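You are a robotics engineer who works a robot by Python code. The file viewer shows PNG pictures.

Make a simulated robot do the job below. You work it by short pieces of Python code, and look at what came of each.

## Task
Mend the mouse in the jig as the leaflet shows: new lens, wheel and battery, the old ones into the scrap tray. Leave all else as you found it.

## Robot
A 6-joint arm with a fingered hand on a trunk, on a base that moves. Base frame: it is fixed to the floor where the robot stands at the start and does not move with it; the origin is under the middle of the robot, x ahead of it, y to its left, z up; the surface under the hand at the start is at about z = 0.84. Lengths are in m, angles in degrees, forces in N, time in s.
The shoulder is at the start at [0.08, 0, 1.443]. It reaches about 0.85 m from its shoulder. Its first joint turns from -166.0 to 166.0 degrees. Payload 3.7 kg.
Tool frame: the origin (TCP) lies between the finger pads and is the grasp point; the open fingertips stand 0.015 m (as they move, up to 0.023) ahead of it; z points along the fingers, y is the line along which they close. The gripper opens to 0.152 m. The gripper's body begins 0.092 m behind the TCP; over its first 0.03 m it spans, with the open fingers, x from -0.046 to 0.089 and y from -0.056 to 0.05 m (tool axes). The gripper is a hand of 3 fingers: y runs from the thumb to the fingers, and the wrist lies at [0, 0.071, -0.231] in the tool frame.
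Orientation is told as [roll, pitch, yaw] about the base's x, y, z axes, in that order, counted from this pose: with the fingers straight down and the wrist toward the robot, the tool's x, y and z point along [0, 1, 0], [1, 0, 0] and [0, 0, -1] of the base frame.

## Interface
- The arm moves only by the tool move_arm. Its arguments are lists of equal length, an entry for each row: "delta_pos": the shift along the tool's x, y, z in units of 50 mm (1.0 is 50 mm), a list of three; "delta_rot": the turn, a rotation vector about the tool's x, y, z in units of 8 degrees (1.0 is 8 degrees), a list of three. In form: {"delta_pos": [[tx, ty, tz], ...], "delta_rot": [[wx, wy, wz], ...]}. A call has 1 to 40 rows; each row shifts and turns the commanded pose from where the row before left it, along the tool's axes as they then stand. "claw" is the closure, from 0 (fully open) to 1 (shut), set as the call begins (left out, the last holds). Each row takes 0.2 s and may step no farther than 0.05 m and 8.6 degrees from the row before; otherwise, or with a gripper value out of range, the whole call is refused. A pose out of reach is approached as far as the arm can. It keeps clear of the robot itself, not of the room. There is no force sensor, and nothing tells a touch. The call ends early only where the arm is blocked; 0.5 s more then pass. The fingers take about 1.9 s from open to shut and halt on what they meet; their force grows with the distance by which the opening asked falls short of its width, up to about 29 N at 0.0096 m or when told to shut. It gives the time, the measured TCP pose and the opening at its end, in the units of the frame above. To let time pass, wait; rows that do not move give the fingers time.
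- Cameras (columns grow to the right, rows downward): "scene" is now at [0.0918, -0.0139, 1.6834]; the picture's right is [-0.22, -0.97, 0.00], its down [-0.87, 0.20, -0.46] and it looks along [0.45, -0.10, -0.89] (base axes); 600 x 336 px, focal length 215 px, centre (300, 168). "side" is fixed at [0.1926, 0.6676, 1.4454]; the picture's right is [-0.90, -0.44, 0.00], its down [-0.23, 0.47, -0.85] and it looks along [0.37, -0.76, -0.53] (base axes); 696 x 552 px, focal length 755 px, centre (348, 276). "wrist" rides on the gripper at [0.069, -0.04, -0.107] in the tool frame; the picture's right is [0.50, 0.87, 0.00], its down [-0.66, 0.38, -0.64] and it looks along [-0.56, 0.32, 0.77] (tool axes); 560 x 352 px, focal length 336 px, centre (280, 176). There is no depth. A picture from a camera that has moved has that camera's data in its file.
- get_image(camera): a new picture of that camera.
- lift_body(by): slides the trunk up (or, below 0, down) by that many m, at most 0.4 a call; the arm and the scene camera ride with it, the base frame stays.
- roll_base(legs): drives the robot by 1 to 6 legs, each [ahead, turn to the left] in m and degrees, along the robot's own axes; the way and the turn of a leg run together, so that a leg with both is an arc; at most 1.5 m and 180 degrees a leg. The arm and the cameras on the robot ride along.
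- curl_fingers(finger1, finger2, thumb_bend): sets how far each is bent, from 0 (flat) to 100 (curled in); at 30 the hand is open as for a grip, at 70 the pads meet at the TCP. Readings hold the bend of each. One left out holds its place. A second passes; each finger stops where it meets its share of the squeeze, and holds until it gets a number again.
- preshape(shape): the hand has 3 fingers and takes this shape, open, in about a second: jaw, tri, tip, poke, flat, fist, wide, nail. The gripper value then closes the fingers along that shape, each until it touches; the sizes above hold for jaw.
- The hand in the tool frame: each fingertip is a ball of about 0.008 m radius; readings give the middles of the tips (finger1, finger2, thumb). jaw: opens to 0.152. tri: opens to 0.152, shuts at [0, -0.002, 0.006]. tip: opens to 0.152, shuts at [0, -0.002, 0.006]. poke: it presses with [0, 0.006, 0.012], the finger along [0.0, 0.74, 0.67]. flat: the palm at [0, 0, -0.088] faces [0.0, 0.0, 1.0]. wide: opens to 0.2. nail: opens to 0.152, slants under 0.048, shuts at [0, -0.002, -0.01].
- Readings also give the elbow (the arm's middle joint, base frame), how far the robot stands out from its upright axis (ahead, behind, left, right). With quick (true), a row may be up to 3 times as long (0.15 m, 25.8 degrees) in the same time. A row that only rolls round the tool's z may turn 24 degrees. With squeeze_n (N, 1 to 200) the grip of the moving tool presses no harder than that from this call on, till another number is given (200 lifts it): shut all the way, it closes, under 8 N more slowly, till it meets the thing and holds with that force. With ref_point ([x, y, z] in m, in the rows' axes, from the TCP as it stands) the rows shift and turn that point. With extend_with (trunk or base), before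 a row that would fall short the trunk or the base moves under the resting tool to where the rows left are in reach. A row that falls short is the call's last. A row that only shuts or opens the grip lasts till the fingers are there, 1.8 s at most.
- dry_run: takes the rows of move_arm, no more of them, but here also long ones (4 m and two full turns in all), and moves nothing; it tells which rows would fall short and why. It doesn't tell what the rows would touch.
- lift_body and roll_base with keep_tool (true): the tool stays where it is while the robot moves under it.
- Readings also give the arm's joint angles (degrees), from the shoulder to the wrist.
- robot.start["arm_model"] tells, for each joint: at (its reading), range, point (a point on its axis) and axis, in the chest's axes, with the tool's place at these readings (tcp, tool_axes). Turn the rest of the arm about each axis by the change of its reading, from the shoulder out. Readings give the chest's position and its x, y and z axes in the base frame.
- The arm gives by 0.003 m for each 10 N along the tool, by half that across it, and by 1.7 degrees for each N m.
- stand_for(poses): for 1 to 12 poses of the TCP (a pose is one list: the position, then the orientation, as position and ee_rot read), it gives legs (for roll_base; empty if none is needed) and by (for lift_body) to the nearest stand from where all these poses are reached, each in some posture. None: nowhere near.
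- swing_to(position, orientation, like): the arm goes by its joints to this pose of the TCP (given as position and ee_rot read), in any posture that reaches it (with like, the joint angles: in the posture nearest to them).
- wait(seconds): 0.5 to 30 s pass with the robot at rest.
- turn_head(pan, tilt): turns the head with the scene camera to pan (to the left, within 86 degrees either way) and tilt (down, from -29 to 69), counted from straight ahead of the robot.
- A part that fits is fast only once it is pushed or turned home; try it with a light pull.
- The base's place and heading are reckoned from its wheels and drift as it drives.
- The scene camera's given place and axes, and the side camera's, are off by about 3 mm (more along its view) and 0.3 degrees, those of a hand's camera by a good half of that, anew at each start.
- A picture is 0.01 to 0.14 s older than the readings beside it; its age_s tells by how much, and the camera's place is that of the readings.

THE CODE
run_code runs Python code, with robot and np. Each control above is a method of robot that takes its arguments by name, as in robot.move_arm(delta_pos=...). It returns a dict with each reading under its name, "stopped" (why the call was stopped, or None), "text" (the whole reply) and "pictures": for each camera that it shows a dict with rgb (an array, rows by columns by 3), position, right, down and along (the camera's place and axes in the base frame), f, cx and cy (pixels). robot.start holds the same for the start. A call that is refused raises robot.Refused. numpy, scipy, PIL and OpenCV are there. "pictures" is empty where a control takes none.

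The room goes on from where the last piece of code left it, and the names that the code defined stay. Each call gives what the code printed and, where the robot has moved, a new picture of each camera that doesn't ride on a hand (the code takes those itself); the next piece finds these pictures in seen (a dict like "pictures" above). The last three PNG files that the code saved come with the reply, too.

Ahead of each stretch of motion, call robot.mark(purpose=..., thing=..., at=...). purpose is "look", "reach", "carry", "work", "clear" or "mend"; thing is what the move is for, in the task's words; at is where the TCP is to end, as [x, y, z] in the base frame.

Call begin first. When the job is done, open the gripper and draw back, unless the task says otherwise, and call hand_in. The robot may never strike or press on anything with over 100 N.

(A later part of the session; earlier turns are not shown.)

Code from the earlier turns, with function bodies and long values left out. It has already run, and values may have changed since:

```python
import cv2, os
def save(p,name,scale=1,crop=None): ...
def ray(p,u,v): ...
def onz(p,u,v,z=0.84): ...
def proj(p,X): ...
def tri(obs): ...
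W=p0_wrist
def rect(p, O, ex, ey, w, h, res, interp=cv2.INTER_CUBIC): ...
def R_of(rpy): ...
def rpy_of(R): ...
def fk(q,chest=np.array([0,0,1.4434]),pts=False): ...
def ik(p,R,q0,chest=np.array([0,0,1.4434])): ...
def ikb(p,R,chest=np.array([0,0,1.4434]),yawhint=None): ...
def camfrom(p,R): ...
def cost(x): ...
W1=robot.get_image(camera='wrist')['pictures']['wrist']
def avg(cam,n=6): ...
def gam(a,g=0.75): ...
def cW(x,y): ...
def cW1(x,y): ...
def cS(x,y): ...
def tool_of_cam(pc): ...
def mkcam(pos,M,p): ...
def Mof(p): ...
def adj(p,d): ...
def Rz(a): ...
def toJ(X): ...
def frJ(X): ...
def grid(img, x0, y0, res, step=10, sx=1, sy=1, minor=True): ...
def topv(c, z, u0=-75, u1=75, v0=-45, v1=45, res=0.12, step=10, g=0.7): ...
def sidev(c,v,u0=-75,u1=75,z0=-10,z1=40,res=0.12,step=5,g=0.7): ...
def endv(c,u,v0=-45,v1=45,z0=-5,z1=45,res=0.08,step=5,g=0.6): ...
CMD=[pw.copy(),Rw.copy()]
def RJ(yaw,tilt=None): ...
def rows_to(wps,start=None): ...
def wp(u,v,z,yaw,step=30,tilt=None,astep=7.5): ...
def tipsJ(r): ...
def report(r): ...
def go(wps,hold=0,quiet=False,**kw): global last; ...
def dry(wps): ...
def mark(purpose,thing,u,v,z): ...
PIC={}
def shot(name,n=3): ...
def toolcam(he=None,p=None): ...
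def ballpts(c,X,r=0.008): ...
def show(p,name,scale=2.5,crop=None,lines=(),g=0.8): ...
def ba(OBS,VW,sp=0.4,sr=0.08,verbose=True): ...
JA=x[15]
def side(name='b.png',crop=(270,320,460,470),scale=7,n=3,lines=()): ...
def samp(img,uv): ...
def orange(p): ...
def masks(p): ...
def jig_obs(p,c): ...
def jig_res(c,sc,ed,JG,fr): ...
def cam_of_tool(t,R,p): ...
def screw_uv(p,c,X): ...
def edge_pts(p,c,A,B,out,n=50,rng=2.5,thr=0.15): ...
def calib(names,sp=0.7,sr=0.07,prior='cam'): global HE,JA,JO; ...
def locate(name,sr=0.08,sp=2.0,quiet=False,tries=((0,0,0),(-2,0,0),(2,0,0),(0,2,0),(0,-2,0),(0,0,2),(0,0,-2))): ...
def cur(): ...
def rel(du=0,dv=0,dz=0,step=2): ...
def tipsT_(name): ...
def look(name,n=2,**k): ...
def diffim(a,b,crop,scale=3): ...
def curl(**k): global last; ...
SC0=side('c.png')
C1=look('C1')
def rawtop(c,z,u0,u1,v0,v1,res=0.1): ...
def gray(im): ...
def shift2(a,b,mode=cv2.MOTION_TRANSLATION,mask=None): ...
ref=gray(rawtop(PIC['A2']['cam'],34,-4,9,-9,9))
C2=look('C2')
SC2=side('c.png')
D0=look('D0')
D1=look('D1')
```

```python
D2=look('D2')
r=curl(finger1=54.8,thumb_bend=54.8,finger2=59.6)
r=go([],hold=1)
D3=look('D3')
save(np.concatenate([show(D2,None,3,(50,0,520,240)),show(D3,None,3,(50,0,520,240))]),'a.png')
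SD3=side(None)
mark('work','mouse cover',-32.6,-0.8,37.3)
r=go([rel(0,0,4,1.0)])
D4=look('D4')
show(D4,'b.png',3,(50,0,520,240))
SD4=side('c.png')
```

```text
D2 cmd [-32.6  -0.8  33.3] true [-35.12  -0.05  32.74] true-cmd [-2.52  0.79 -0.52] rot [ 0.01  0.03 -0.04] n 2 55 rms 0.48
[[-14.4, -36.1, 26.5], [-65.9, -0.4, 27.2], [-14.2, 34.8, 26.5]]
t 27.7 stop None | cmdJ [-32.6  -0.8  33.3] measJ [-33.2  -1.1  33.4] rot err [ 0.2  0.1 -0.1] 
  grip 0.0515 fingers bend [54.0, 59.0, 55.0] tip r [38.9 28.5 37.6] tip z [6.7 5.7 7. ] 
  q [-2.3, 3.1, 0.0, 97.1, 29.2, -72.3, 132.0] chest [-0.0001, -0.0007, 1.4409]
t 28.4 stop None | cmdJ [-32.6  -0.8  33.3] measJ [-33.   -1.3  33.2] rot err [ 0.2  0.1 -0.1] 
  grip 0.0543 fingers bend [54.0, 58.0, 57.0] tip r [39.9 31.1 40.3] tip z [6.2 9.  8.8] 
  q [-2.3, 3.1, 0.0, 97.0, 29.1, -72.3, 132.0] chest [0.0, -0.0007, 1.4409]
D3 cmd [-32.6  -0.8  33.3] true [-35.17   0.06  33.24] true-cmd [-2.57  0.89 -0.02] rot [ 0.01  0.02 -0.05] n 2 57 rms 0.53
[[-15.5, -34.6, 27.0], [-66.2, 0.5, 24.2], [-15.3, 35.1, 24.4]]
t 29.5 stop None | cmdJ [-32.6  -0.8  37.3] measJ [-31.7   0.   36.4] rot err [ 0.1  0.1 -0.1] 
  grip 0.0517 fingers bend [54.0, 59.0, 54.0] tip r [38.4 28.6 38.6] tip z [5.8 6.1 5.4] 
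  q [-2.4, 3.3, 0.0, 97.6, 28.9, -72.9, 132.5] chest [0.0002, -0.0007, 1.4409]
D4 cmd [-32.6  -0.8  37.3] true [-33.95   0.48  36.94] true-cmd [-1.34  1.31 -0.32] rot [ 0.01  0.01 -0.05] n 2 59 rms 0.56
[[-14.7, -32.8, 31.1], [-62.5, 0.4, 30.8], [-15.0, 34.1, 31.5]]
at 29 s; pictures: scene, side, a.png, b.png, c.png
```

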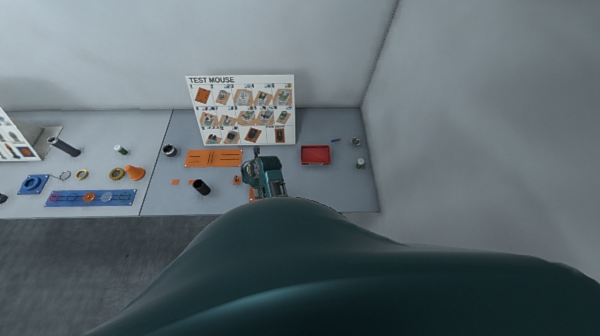

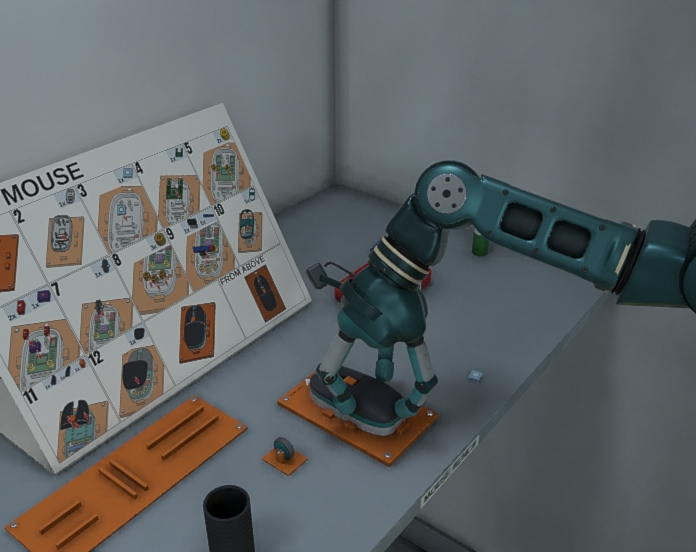

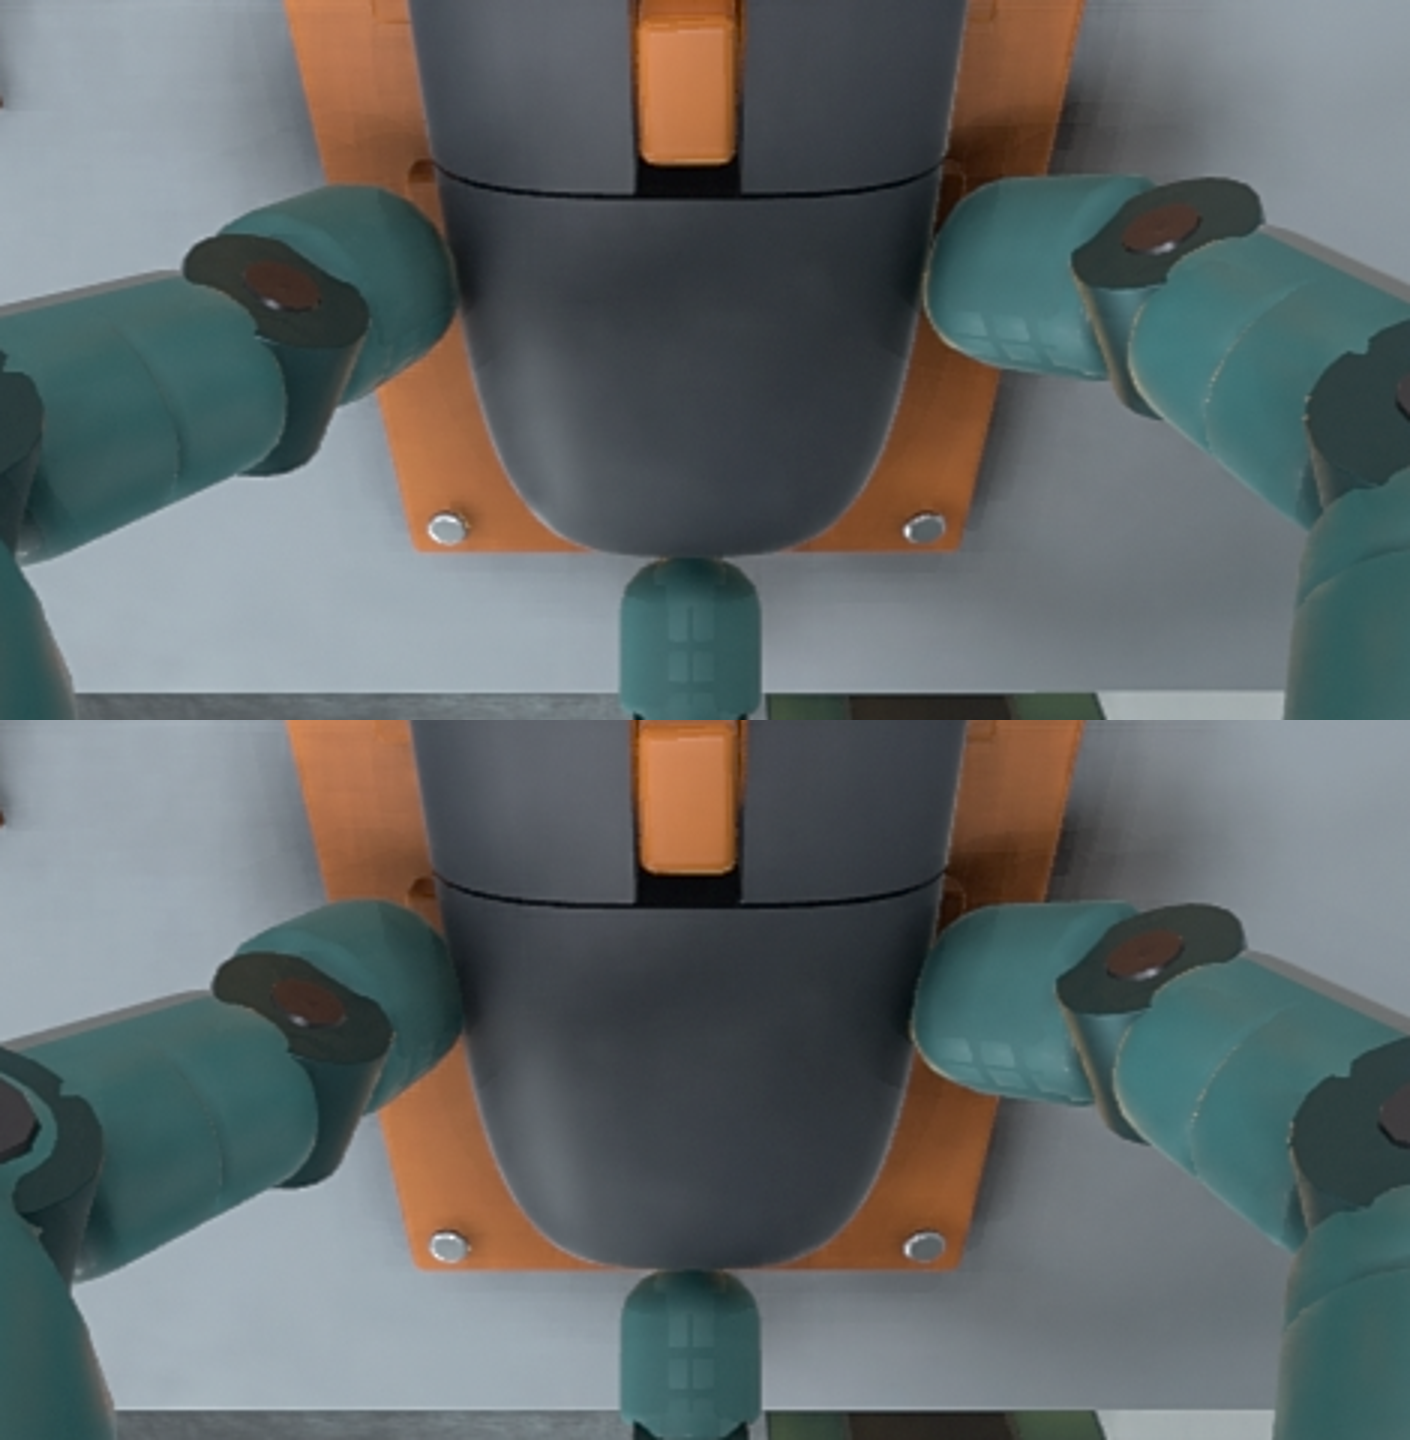

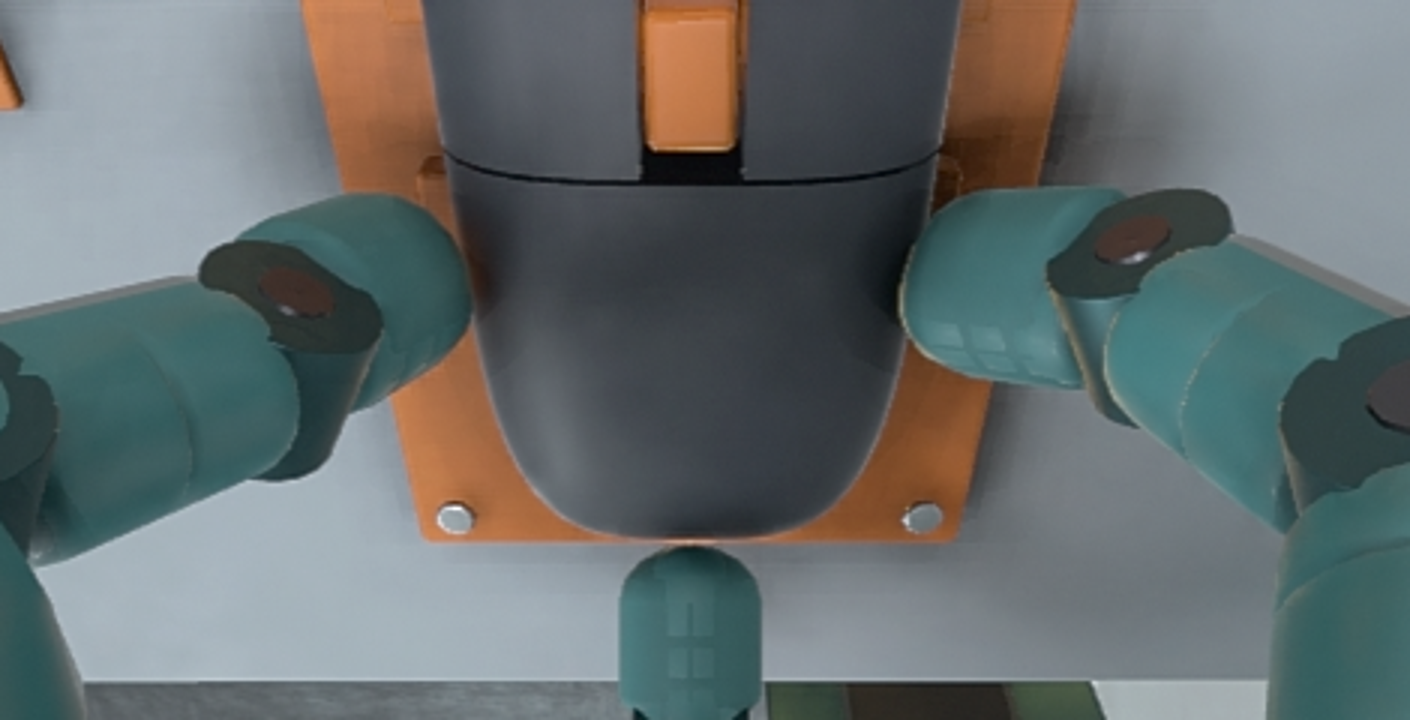

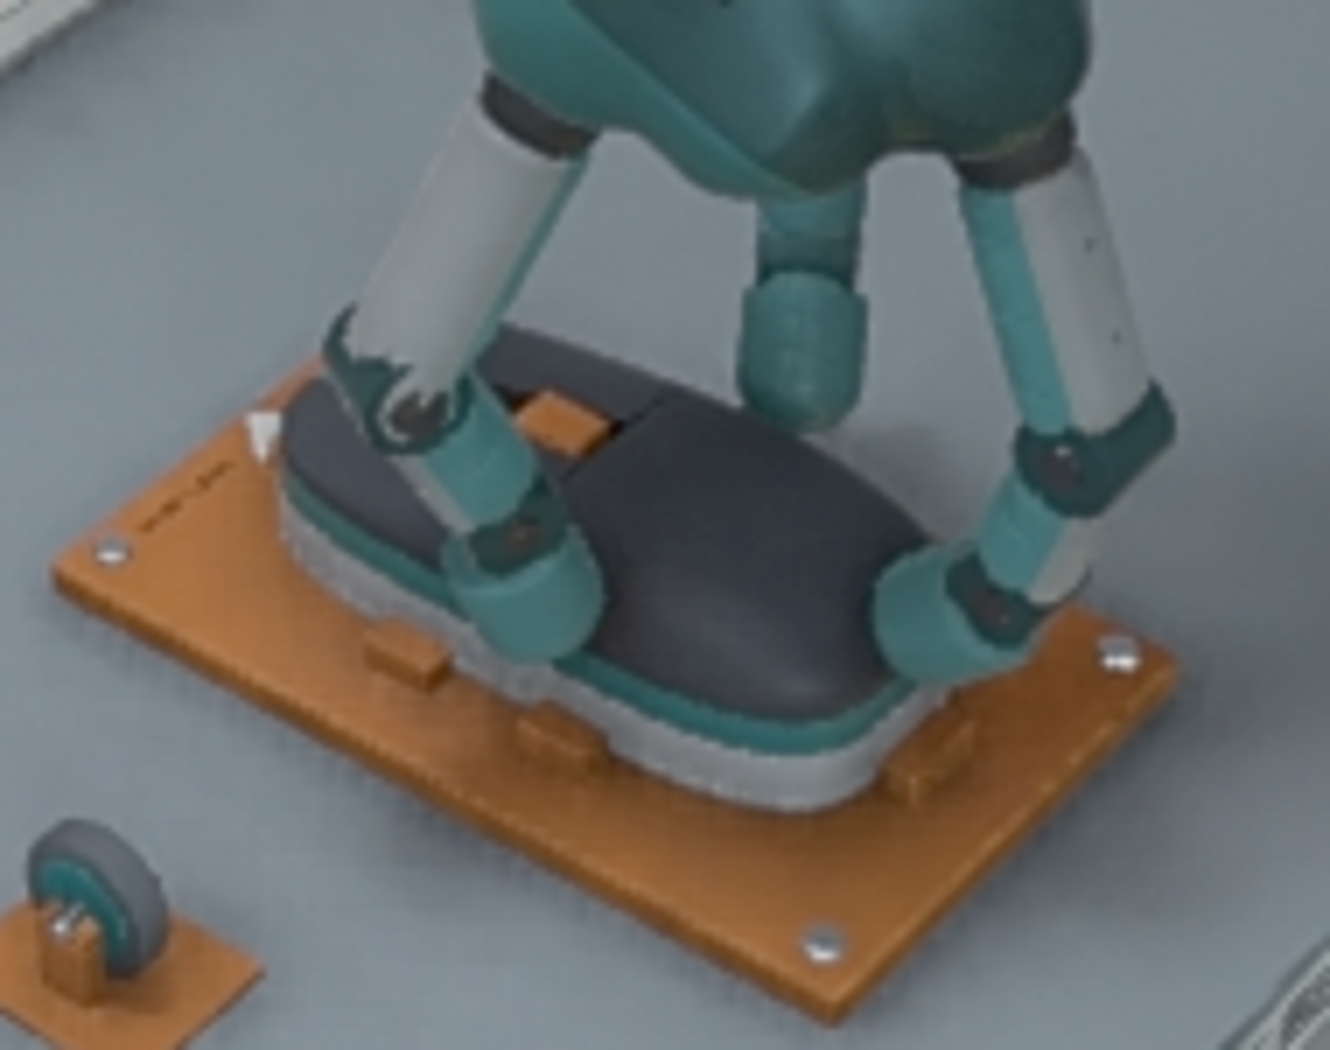

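```python
for n in ['C3','D0','D1','D3','D4']:
    M,cc=shift2(ref,gray(rawtop(PIC[n]['cam'],34,-4,9,-9,9)))
    print(n,'du %.2f dv %.2f'%(M[0,2]*0.1,-M[1,2]*0.1),round(cc,3),np.round(PIC[n]['off'],2))
for n in ['W','W1']: locate(n,sr=0.2,tries=((1.8,0,0),))
save(np.concatenate([topv(W1['cam'],2,-75,75,-45,45,0.11,g=0.6),topv(W['cam'],2,-75,75,-15,55,0.11,g=0.6)]),'a.png')
show(W1,'b.png',9,(220,30,370,150),g=0.55)
```

```text
C3 du 0.03 dv -0.20 0.991 [-1.2   1.04  1.46  0.05 -0.02 -0.04]
D0 du -0.39 dv -0.49 0.993 [-2.55  0.68 -0.52  0.01  0.02 -0.05]
D1 du -0.41 dv -0.46 0.994 [-2.52  0.78 -0.52  0.01  0.03 -0.04]
D3 du 0.46 dv -0.42 0.995 [-2.57  0.89 -0.02  0.01  0.02 -0.05]
D4 du 0.54 dv -0.34 0.987 [-1.34  1.31 -0.32  0.01  0.01 -0.05]
W cmd [ 21.7 207.2 237.5] true [ 21.61 207.21 237.27] true-cmd [-0.06 -0.   -0.26] rot [ 0.11 -0.02 -0.01] n 2 150 rms 0.29
W1 cmd [ 51.7  36.4 115. ] true [ 50.37  36.72 114.69] true-cmd [-1.35  0.35 -0.26] rot [ 0.01 -0.01 -0.22] n 3 153 rms 0.29
at 29 s; pictures: a.png, b.png
```

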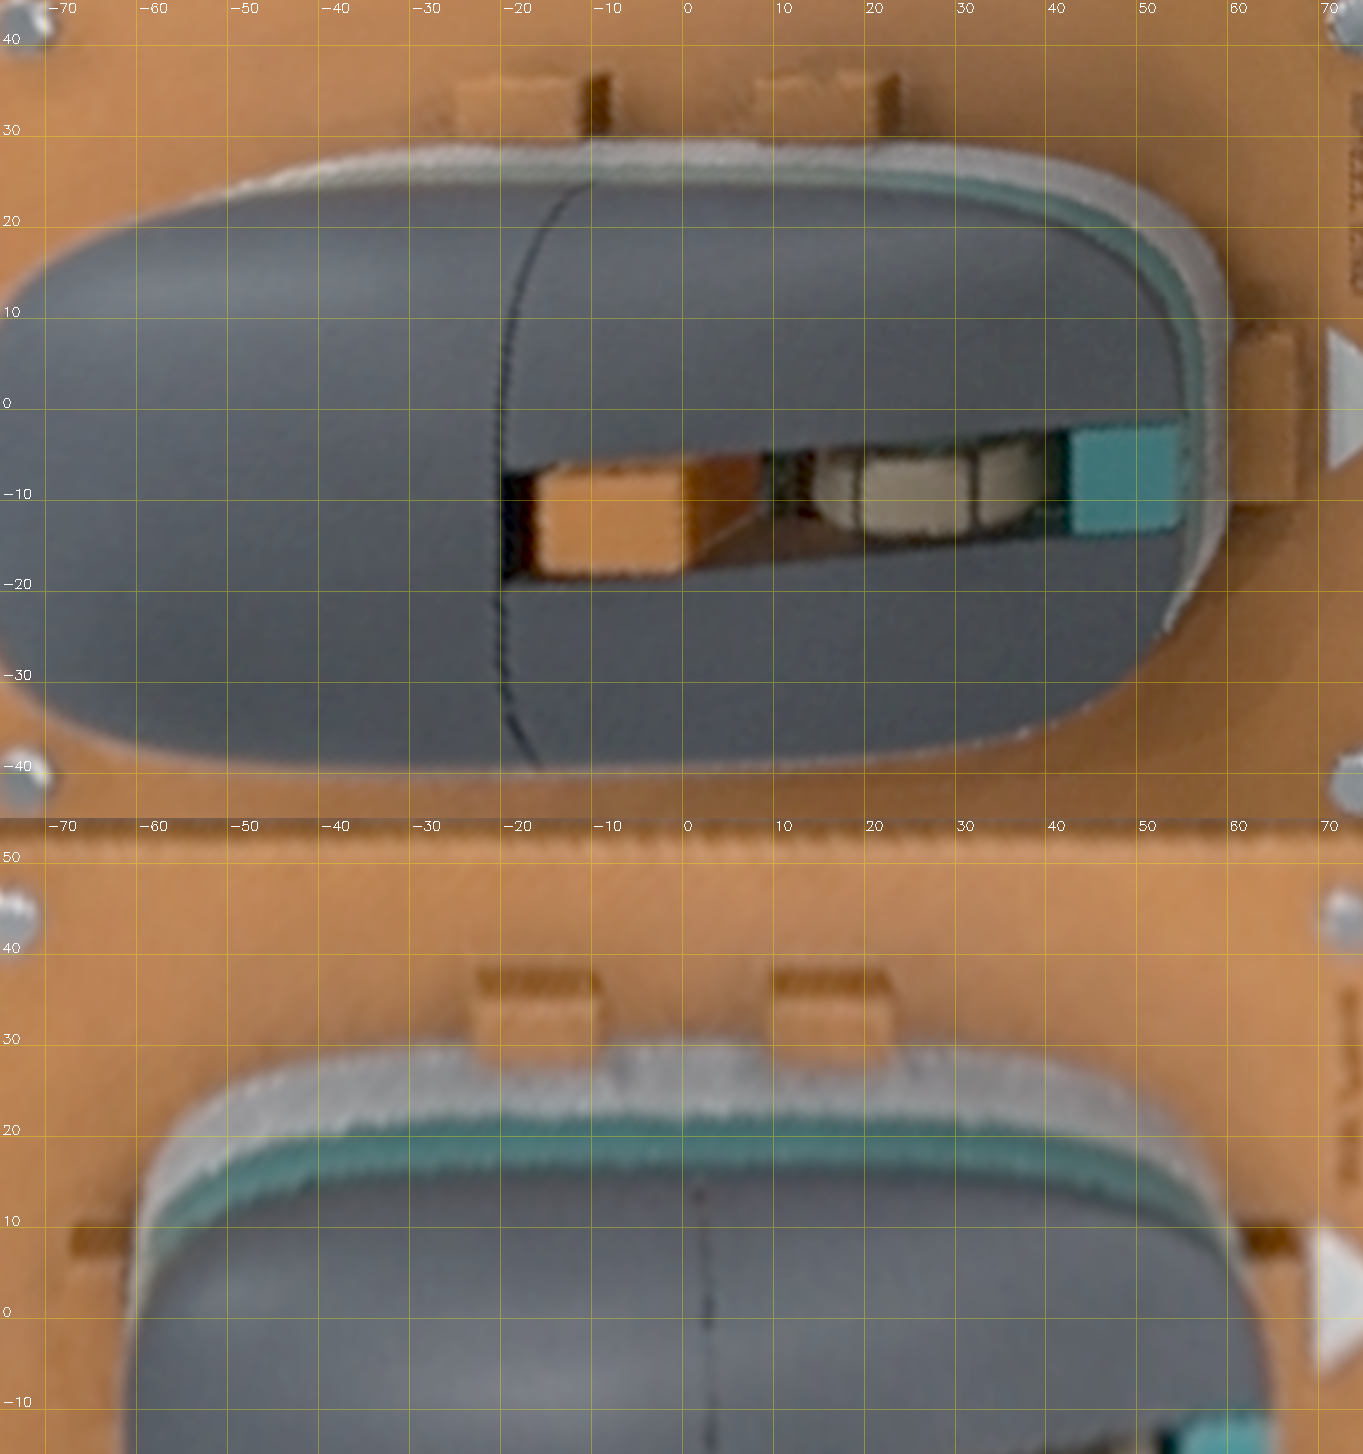

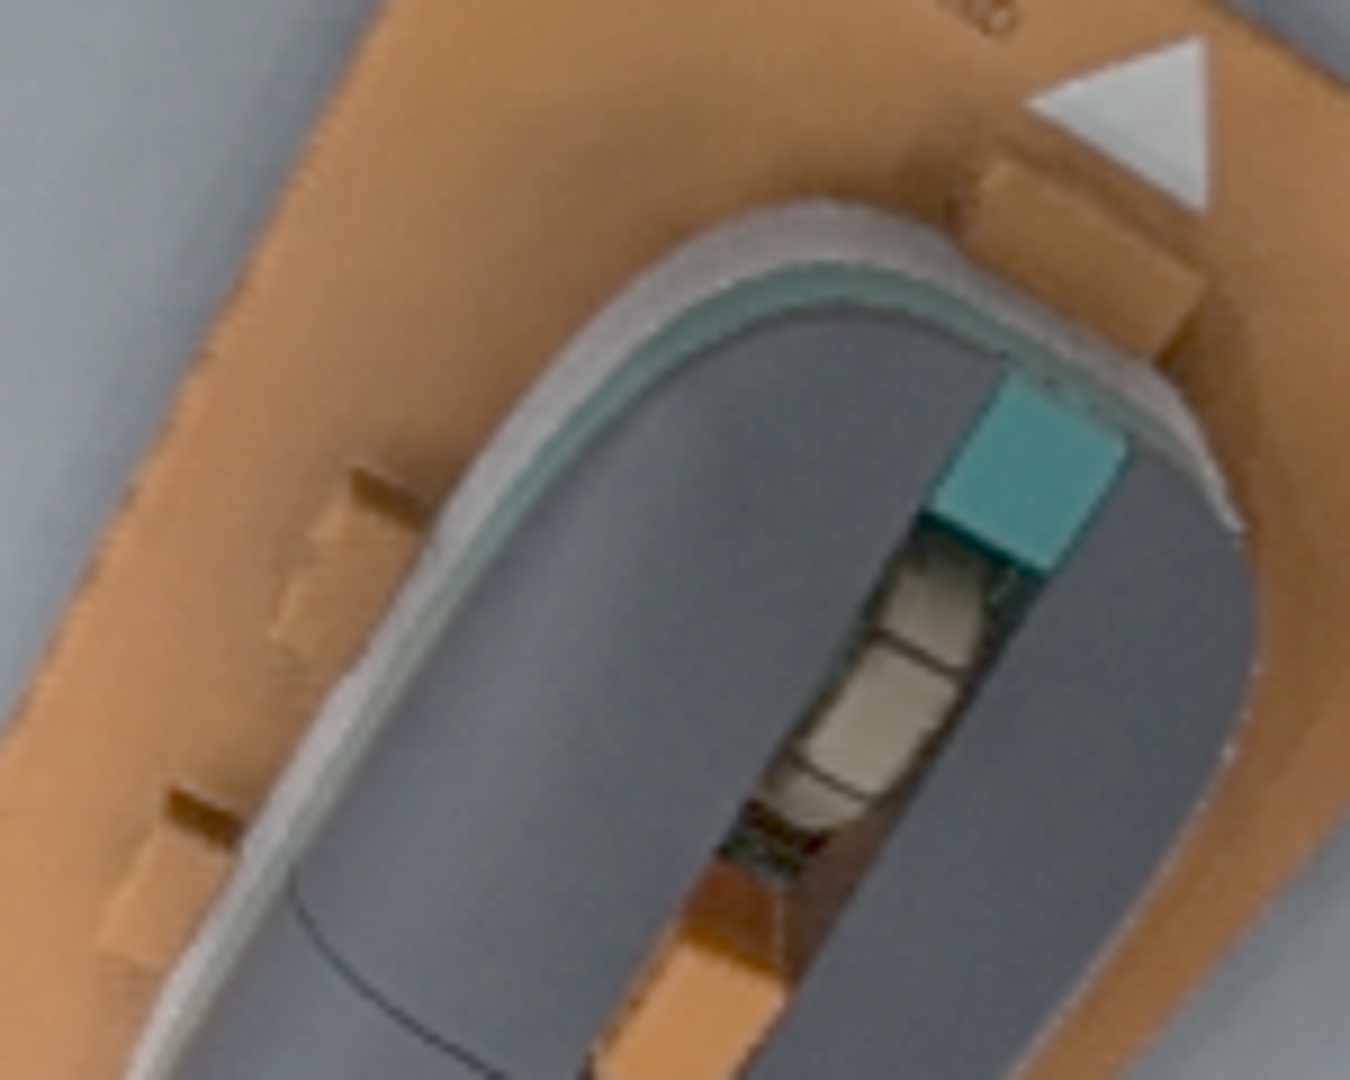

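```python
ims=[]
for n in ['B0','B2','B3','B4','C2']:
    p=PIC[n];g=gray(p['rgb'])
    out=[]
    for x0,x1 in[(225,245),(250,258),(302,310),(315,335)]:
        pr=g[45:85,x0:x1]
        w=[]
        for k in range(pr.shape[1]):
            c=pr[:,k];i=c.argmin();bg=(c[max(i-6,0):i-3].mean()+c[i+4:i+7].mean())/2
            w.append(((bg-c[i-3:i+4])/bg).sum())
        out.append(np.mean(w))
    print(n,np.round(out,2))
```

```text
B0 [1.4  1.44 1.59 1.52]
B2 [1.3  1.66 1.48 1.62]
B3 [1.41 1.24 1.56 1.46]
B4 [1.59 1.36 1.68 1.6 ]
C2 [1.39 1.63 1.56 1.52]
at 29 s; pictures: none, as the robot has not moved
```

```python
def twist(a,piv=(0,0,0),dz=0,step=2,astep=2):
    c=frJ(piv);Q=Rz(a)
    return (c+Q@(CMD[0]-c)+np.array([0,0,dz*1e-3]),Q@CMD[1],step,astep)
mark('reach','mouse frame with its cover',-29,-0.8,27)
r=curl(finger1=49.5,thumb_bend=49.5,finger2=52.5)
r=go([wp(-29,-0.8,27,-120,3.5)])
E0=look('E0')
r=curl(finger1=54,thumb_bend=54,finger2=56.2)
r=go([],hold=1)
E1=look('E1')
SE1=side(None)
mark('work','mouse frame with its cover',-29,-3,27)
r=go([twist(4.5,astep=1.5)])
E2=look('E2',sr=0.5)
save(np.concatenate([show(E1,None,3,(50,0,520,240)),show(E2,None,3,(50,0,520,240))]),'a.png')
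SE2=side('c.png')
```

```text
t 30.3 stop None | cmdJ [-32.6  -0.8  37.3] measJ [-31.8  -0.   36.3] rot err [ 0.1  0.2 -0.1] 
  grip 0.068 fingers bend [49.0, 52.0, 49.0] tip r [47.9 42.2 47.9] tip z [5.8 6.2 5.8] 
  q [-2.4, 3.3, 0.0, 97.6, 28.9, -72.9, 132.5] chest [0.0004, -0.0008, 1.4409]
t 31.4 stop None | cmdJ [-29.   -0.8  27. ] measJ [-29.1  -1.8  25.4] rot err [ 0.1  0.2 -0.1] 
  grip 0.068 fingers bend [49.0, 52.0, 49.0] tip r [47.9 42.2 47.9] tip z [5.8 6.2 5.8] 
  q [-2.1, 3.8, 0.0, 94.8, 29.5, -71.1, 131.0] chest [0.0004, -0.0008, 1.4409]
E0 cmd [-29.   -0.8  27. ] true [-30.81  -0.3   26.45] true-cmd [-1.81  0.5  -0.55] rot [ 0.03  0.02 -0.03] n 2 59 rms 0.58
[[-6.7, -41.6, 20.6], [-73.0, -0.3, 20.3], [-6.3, 40.9, 20.7]]
t 32.7 stop None | cmdJ [-29.   -0.8  27. ] measJ [-30.8  -0.9  27. ] rot err [ 0.1  0.2 -0.1] 
  grip 0.0538 fingers bend [53.0, 56.0, 54.0] tip r [39.8 35.9 39. ] tip z [6.2 6.2 6.4] 
  q [-2.1, 3.8, 0.0, 94.9, 29.5, -71.1, 131.1] chest [0.0003, -0.0005, 1.4409]
t 32.9 stop None | cmdJ [-29.   -0.8  27. ] measJ [-30.9  -1.   26.9] rot err [ 0.2  0.3 -0.1] 
  grip 0.0538 fingers bend [53.0, 56.0, 54.0] tip r [39.8 35.9 39. ] tip z [6.2 6.2 6.4] 
  q [-2.1, 3.9, 0.0, 94.8, 29.4, -71.2, 131.1] chest [0.0003, -0.0005, 1.4409]
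E1 cmd [-29.   -0.8  27. ] true [-30.95   0.38  26.94] true-cmd [-1.95  1.18 -0.06] rot [ 0.03  0.04 -0.02] n 2 56 rms 0.51
[[-11.2, -34.2, 20.7], [-66.9, 0.9, 20.8], [-10.8, 33.8, 20.5]]
t 34.0 stop None | cmdJ [-28.8  -3.1  27. ] measJ [-29.7  -1.9  27.6] rot err [ 0.   0.  -0.1] 
  grip 0.0549 fingers bend [53.0, 56.0, 53.0] tip r [39.8 35.9 41.4] tip z [6.2 5.1 6.5] 
  q [-1.1, 4.4, 0.0, 94.2, 31.7, -73.7, 126.2] chest [0.0, -0.0005, 1.4409]
E2 cmd [-28.8  -3.1  27. ] true [-30.99  -2.19  27.03] true-cmd [-2.14  0.89  0.03] rot [ 0.04  0.12 -0.14] n 2 57 rms 0.51
[[-8.7, -35.2, 20.8], [-66.8, -5.2, 22.0], [-12.9, 35.1, 20.5]]
at 34 s; pictures: scene, side, a.png, c.png
```

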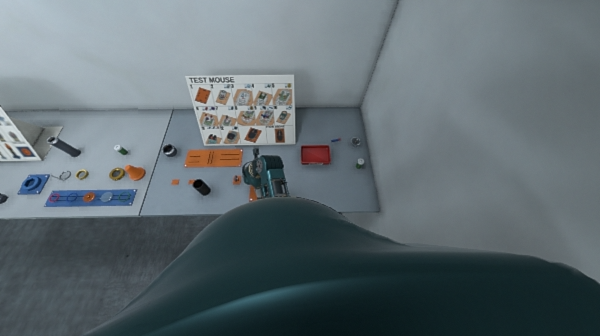

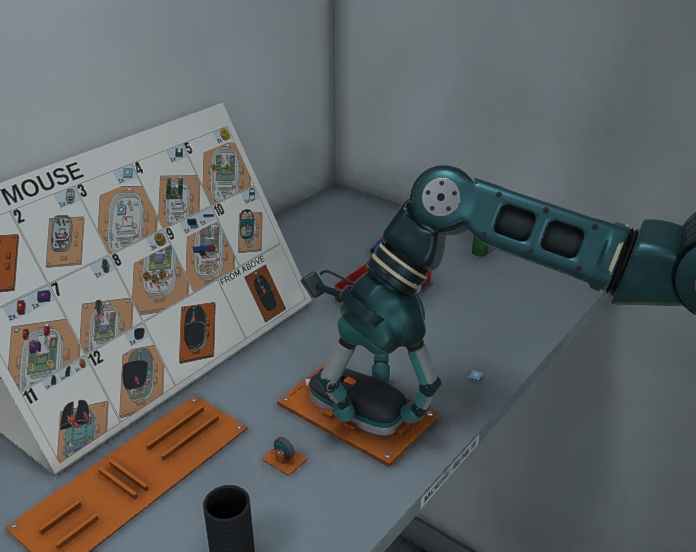

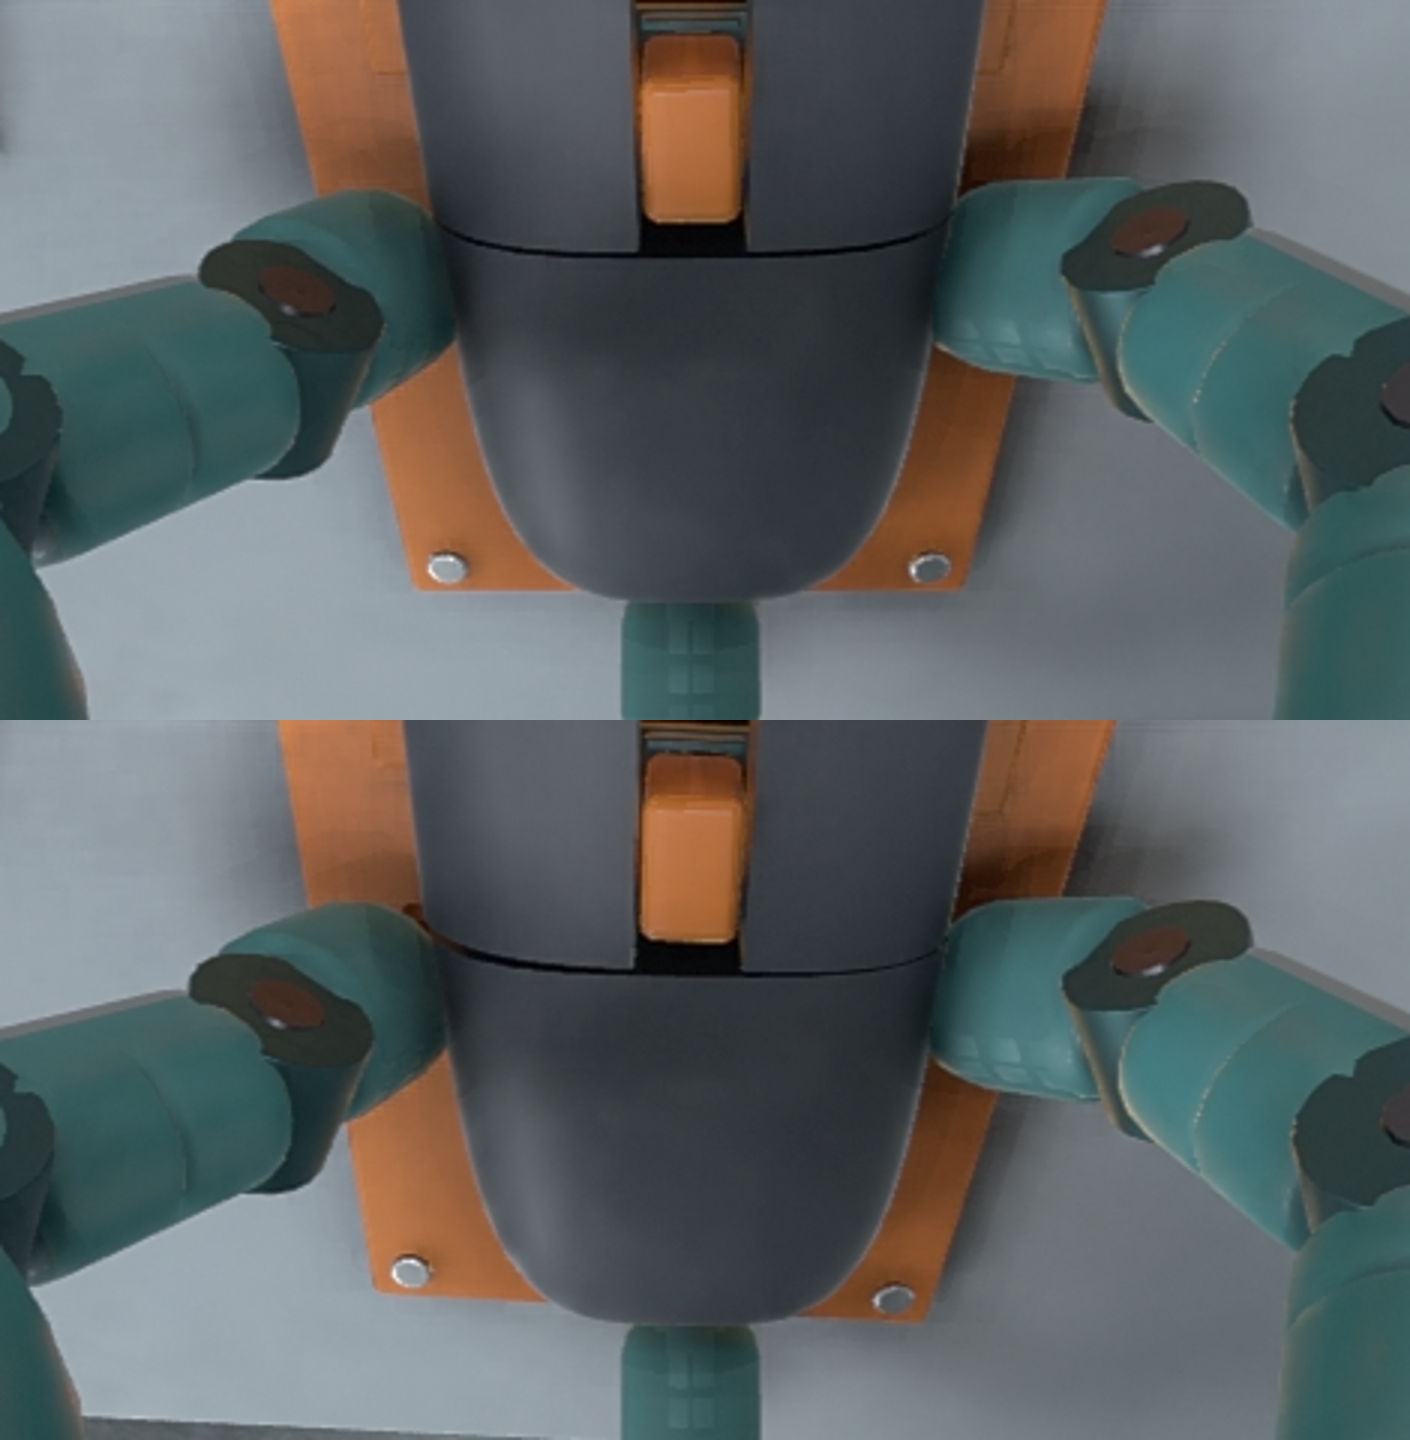

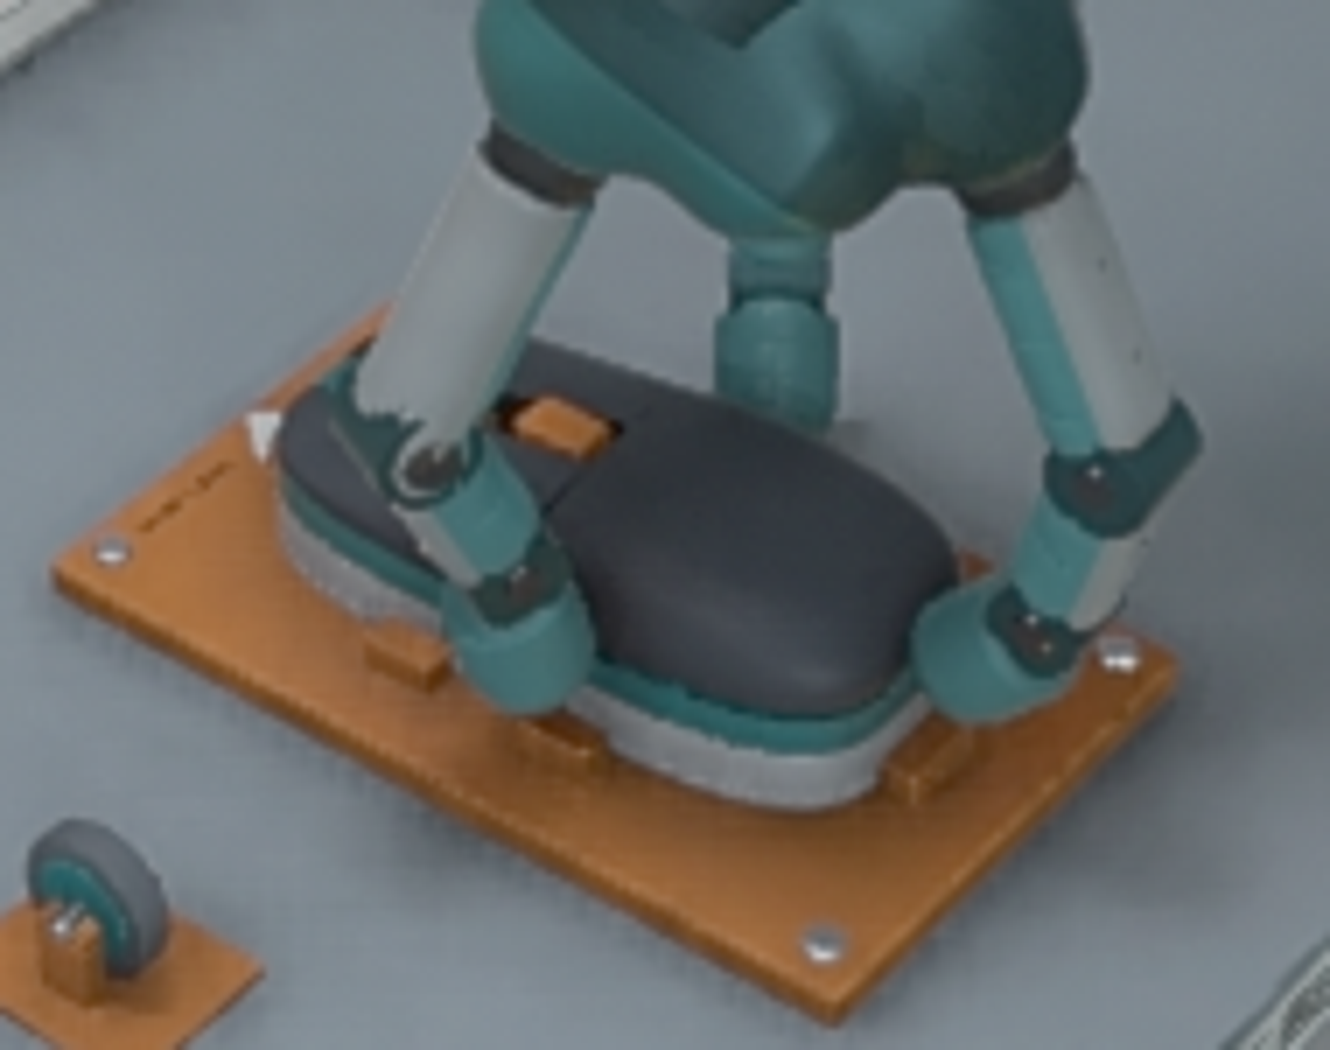

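```python
r=go([rel(0,0,3,1.0)])
E3=look('E3',sr=0.5)
save(np.concatenate([show(E2,None,3,(50,0,520,240)),show(E3,None,3,(50,0,520,240))]),'a.png')
SE3=side('c.png')
save(diffim(SE1,SE3,(270,345,450,470),7),'b.png')
```

```text
t 35.0 stop None | cmdJ [-28.8  -3.1  30. ] measJ [-29.7  -2.1  30. ] rot err [ 0.  0. -0.] 
  grip 0.0541 fingers bend [53.0, 56.0, 53.0] tip r [39.8 35.5 40. ] tip z [6.2 6.1 6. ] 
  q [-1.1, 4.4, 0.0, 94.5, 31.7, -74.1, 126.3] chest [0.0008, 0.0008, 1.4422]
E3 cmd [-28.8  -3.1  30. ] true [-30.43  -1.73  28.78] true-cmd [-1.58  1.35 -1.22] rot [ 0.05  0.11 -0.03] n 2 57 rms 0.53
[[-8.1, -34.7, 22.5], [-65.8, -5.2, 22.7], [-13.2, 34.4, 22.8]]
at 35 s; pictures: scene, side, a.png, c.png, b.png
```

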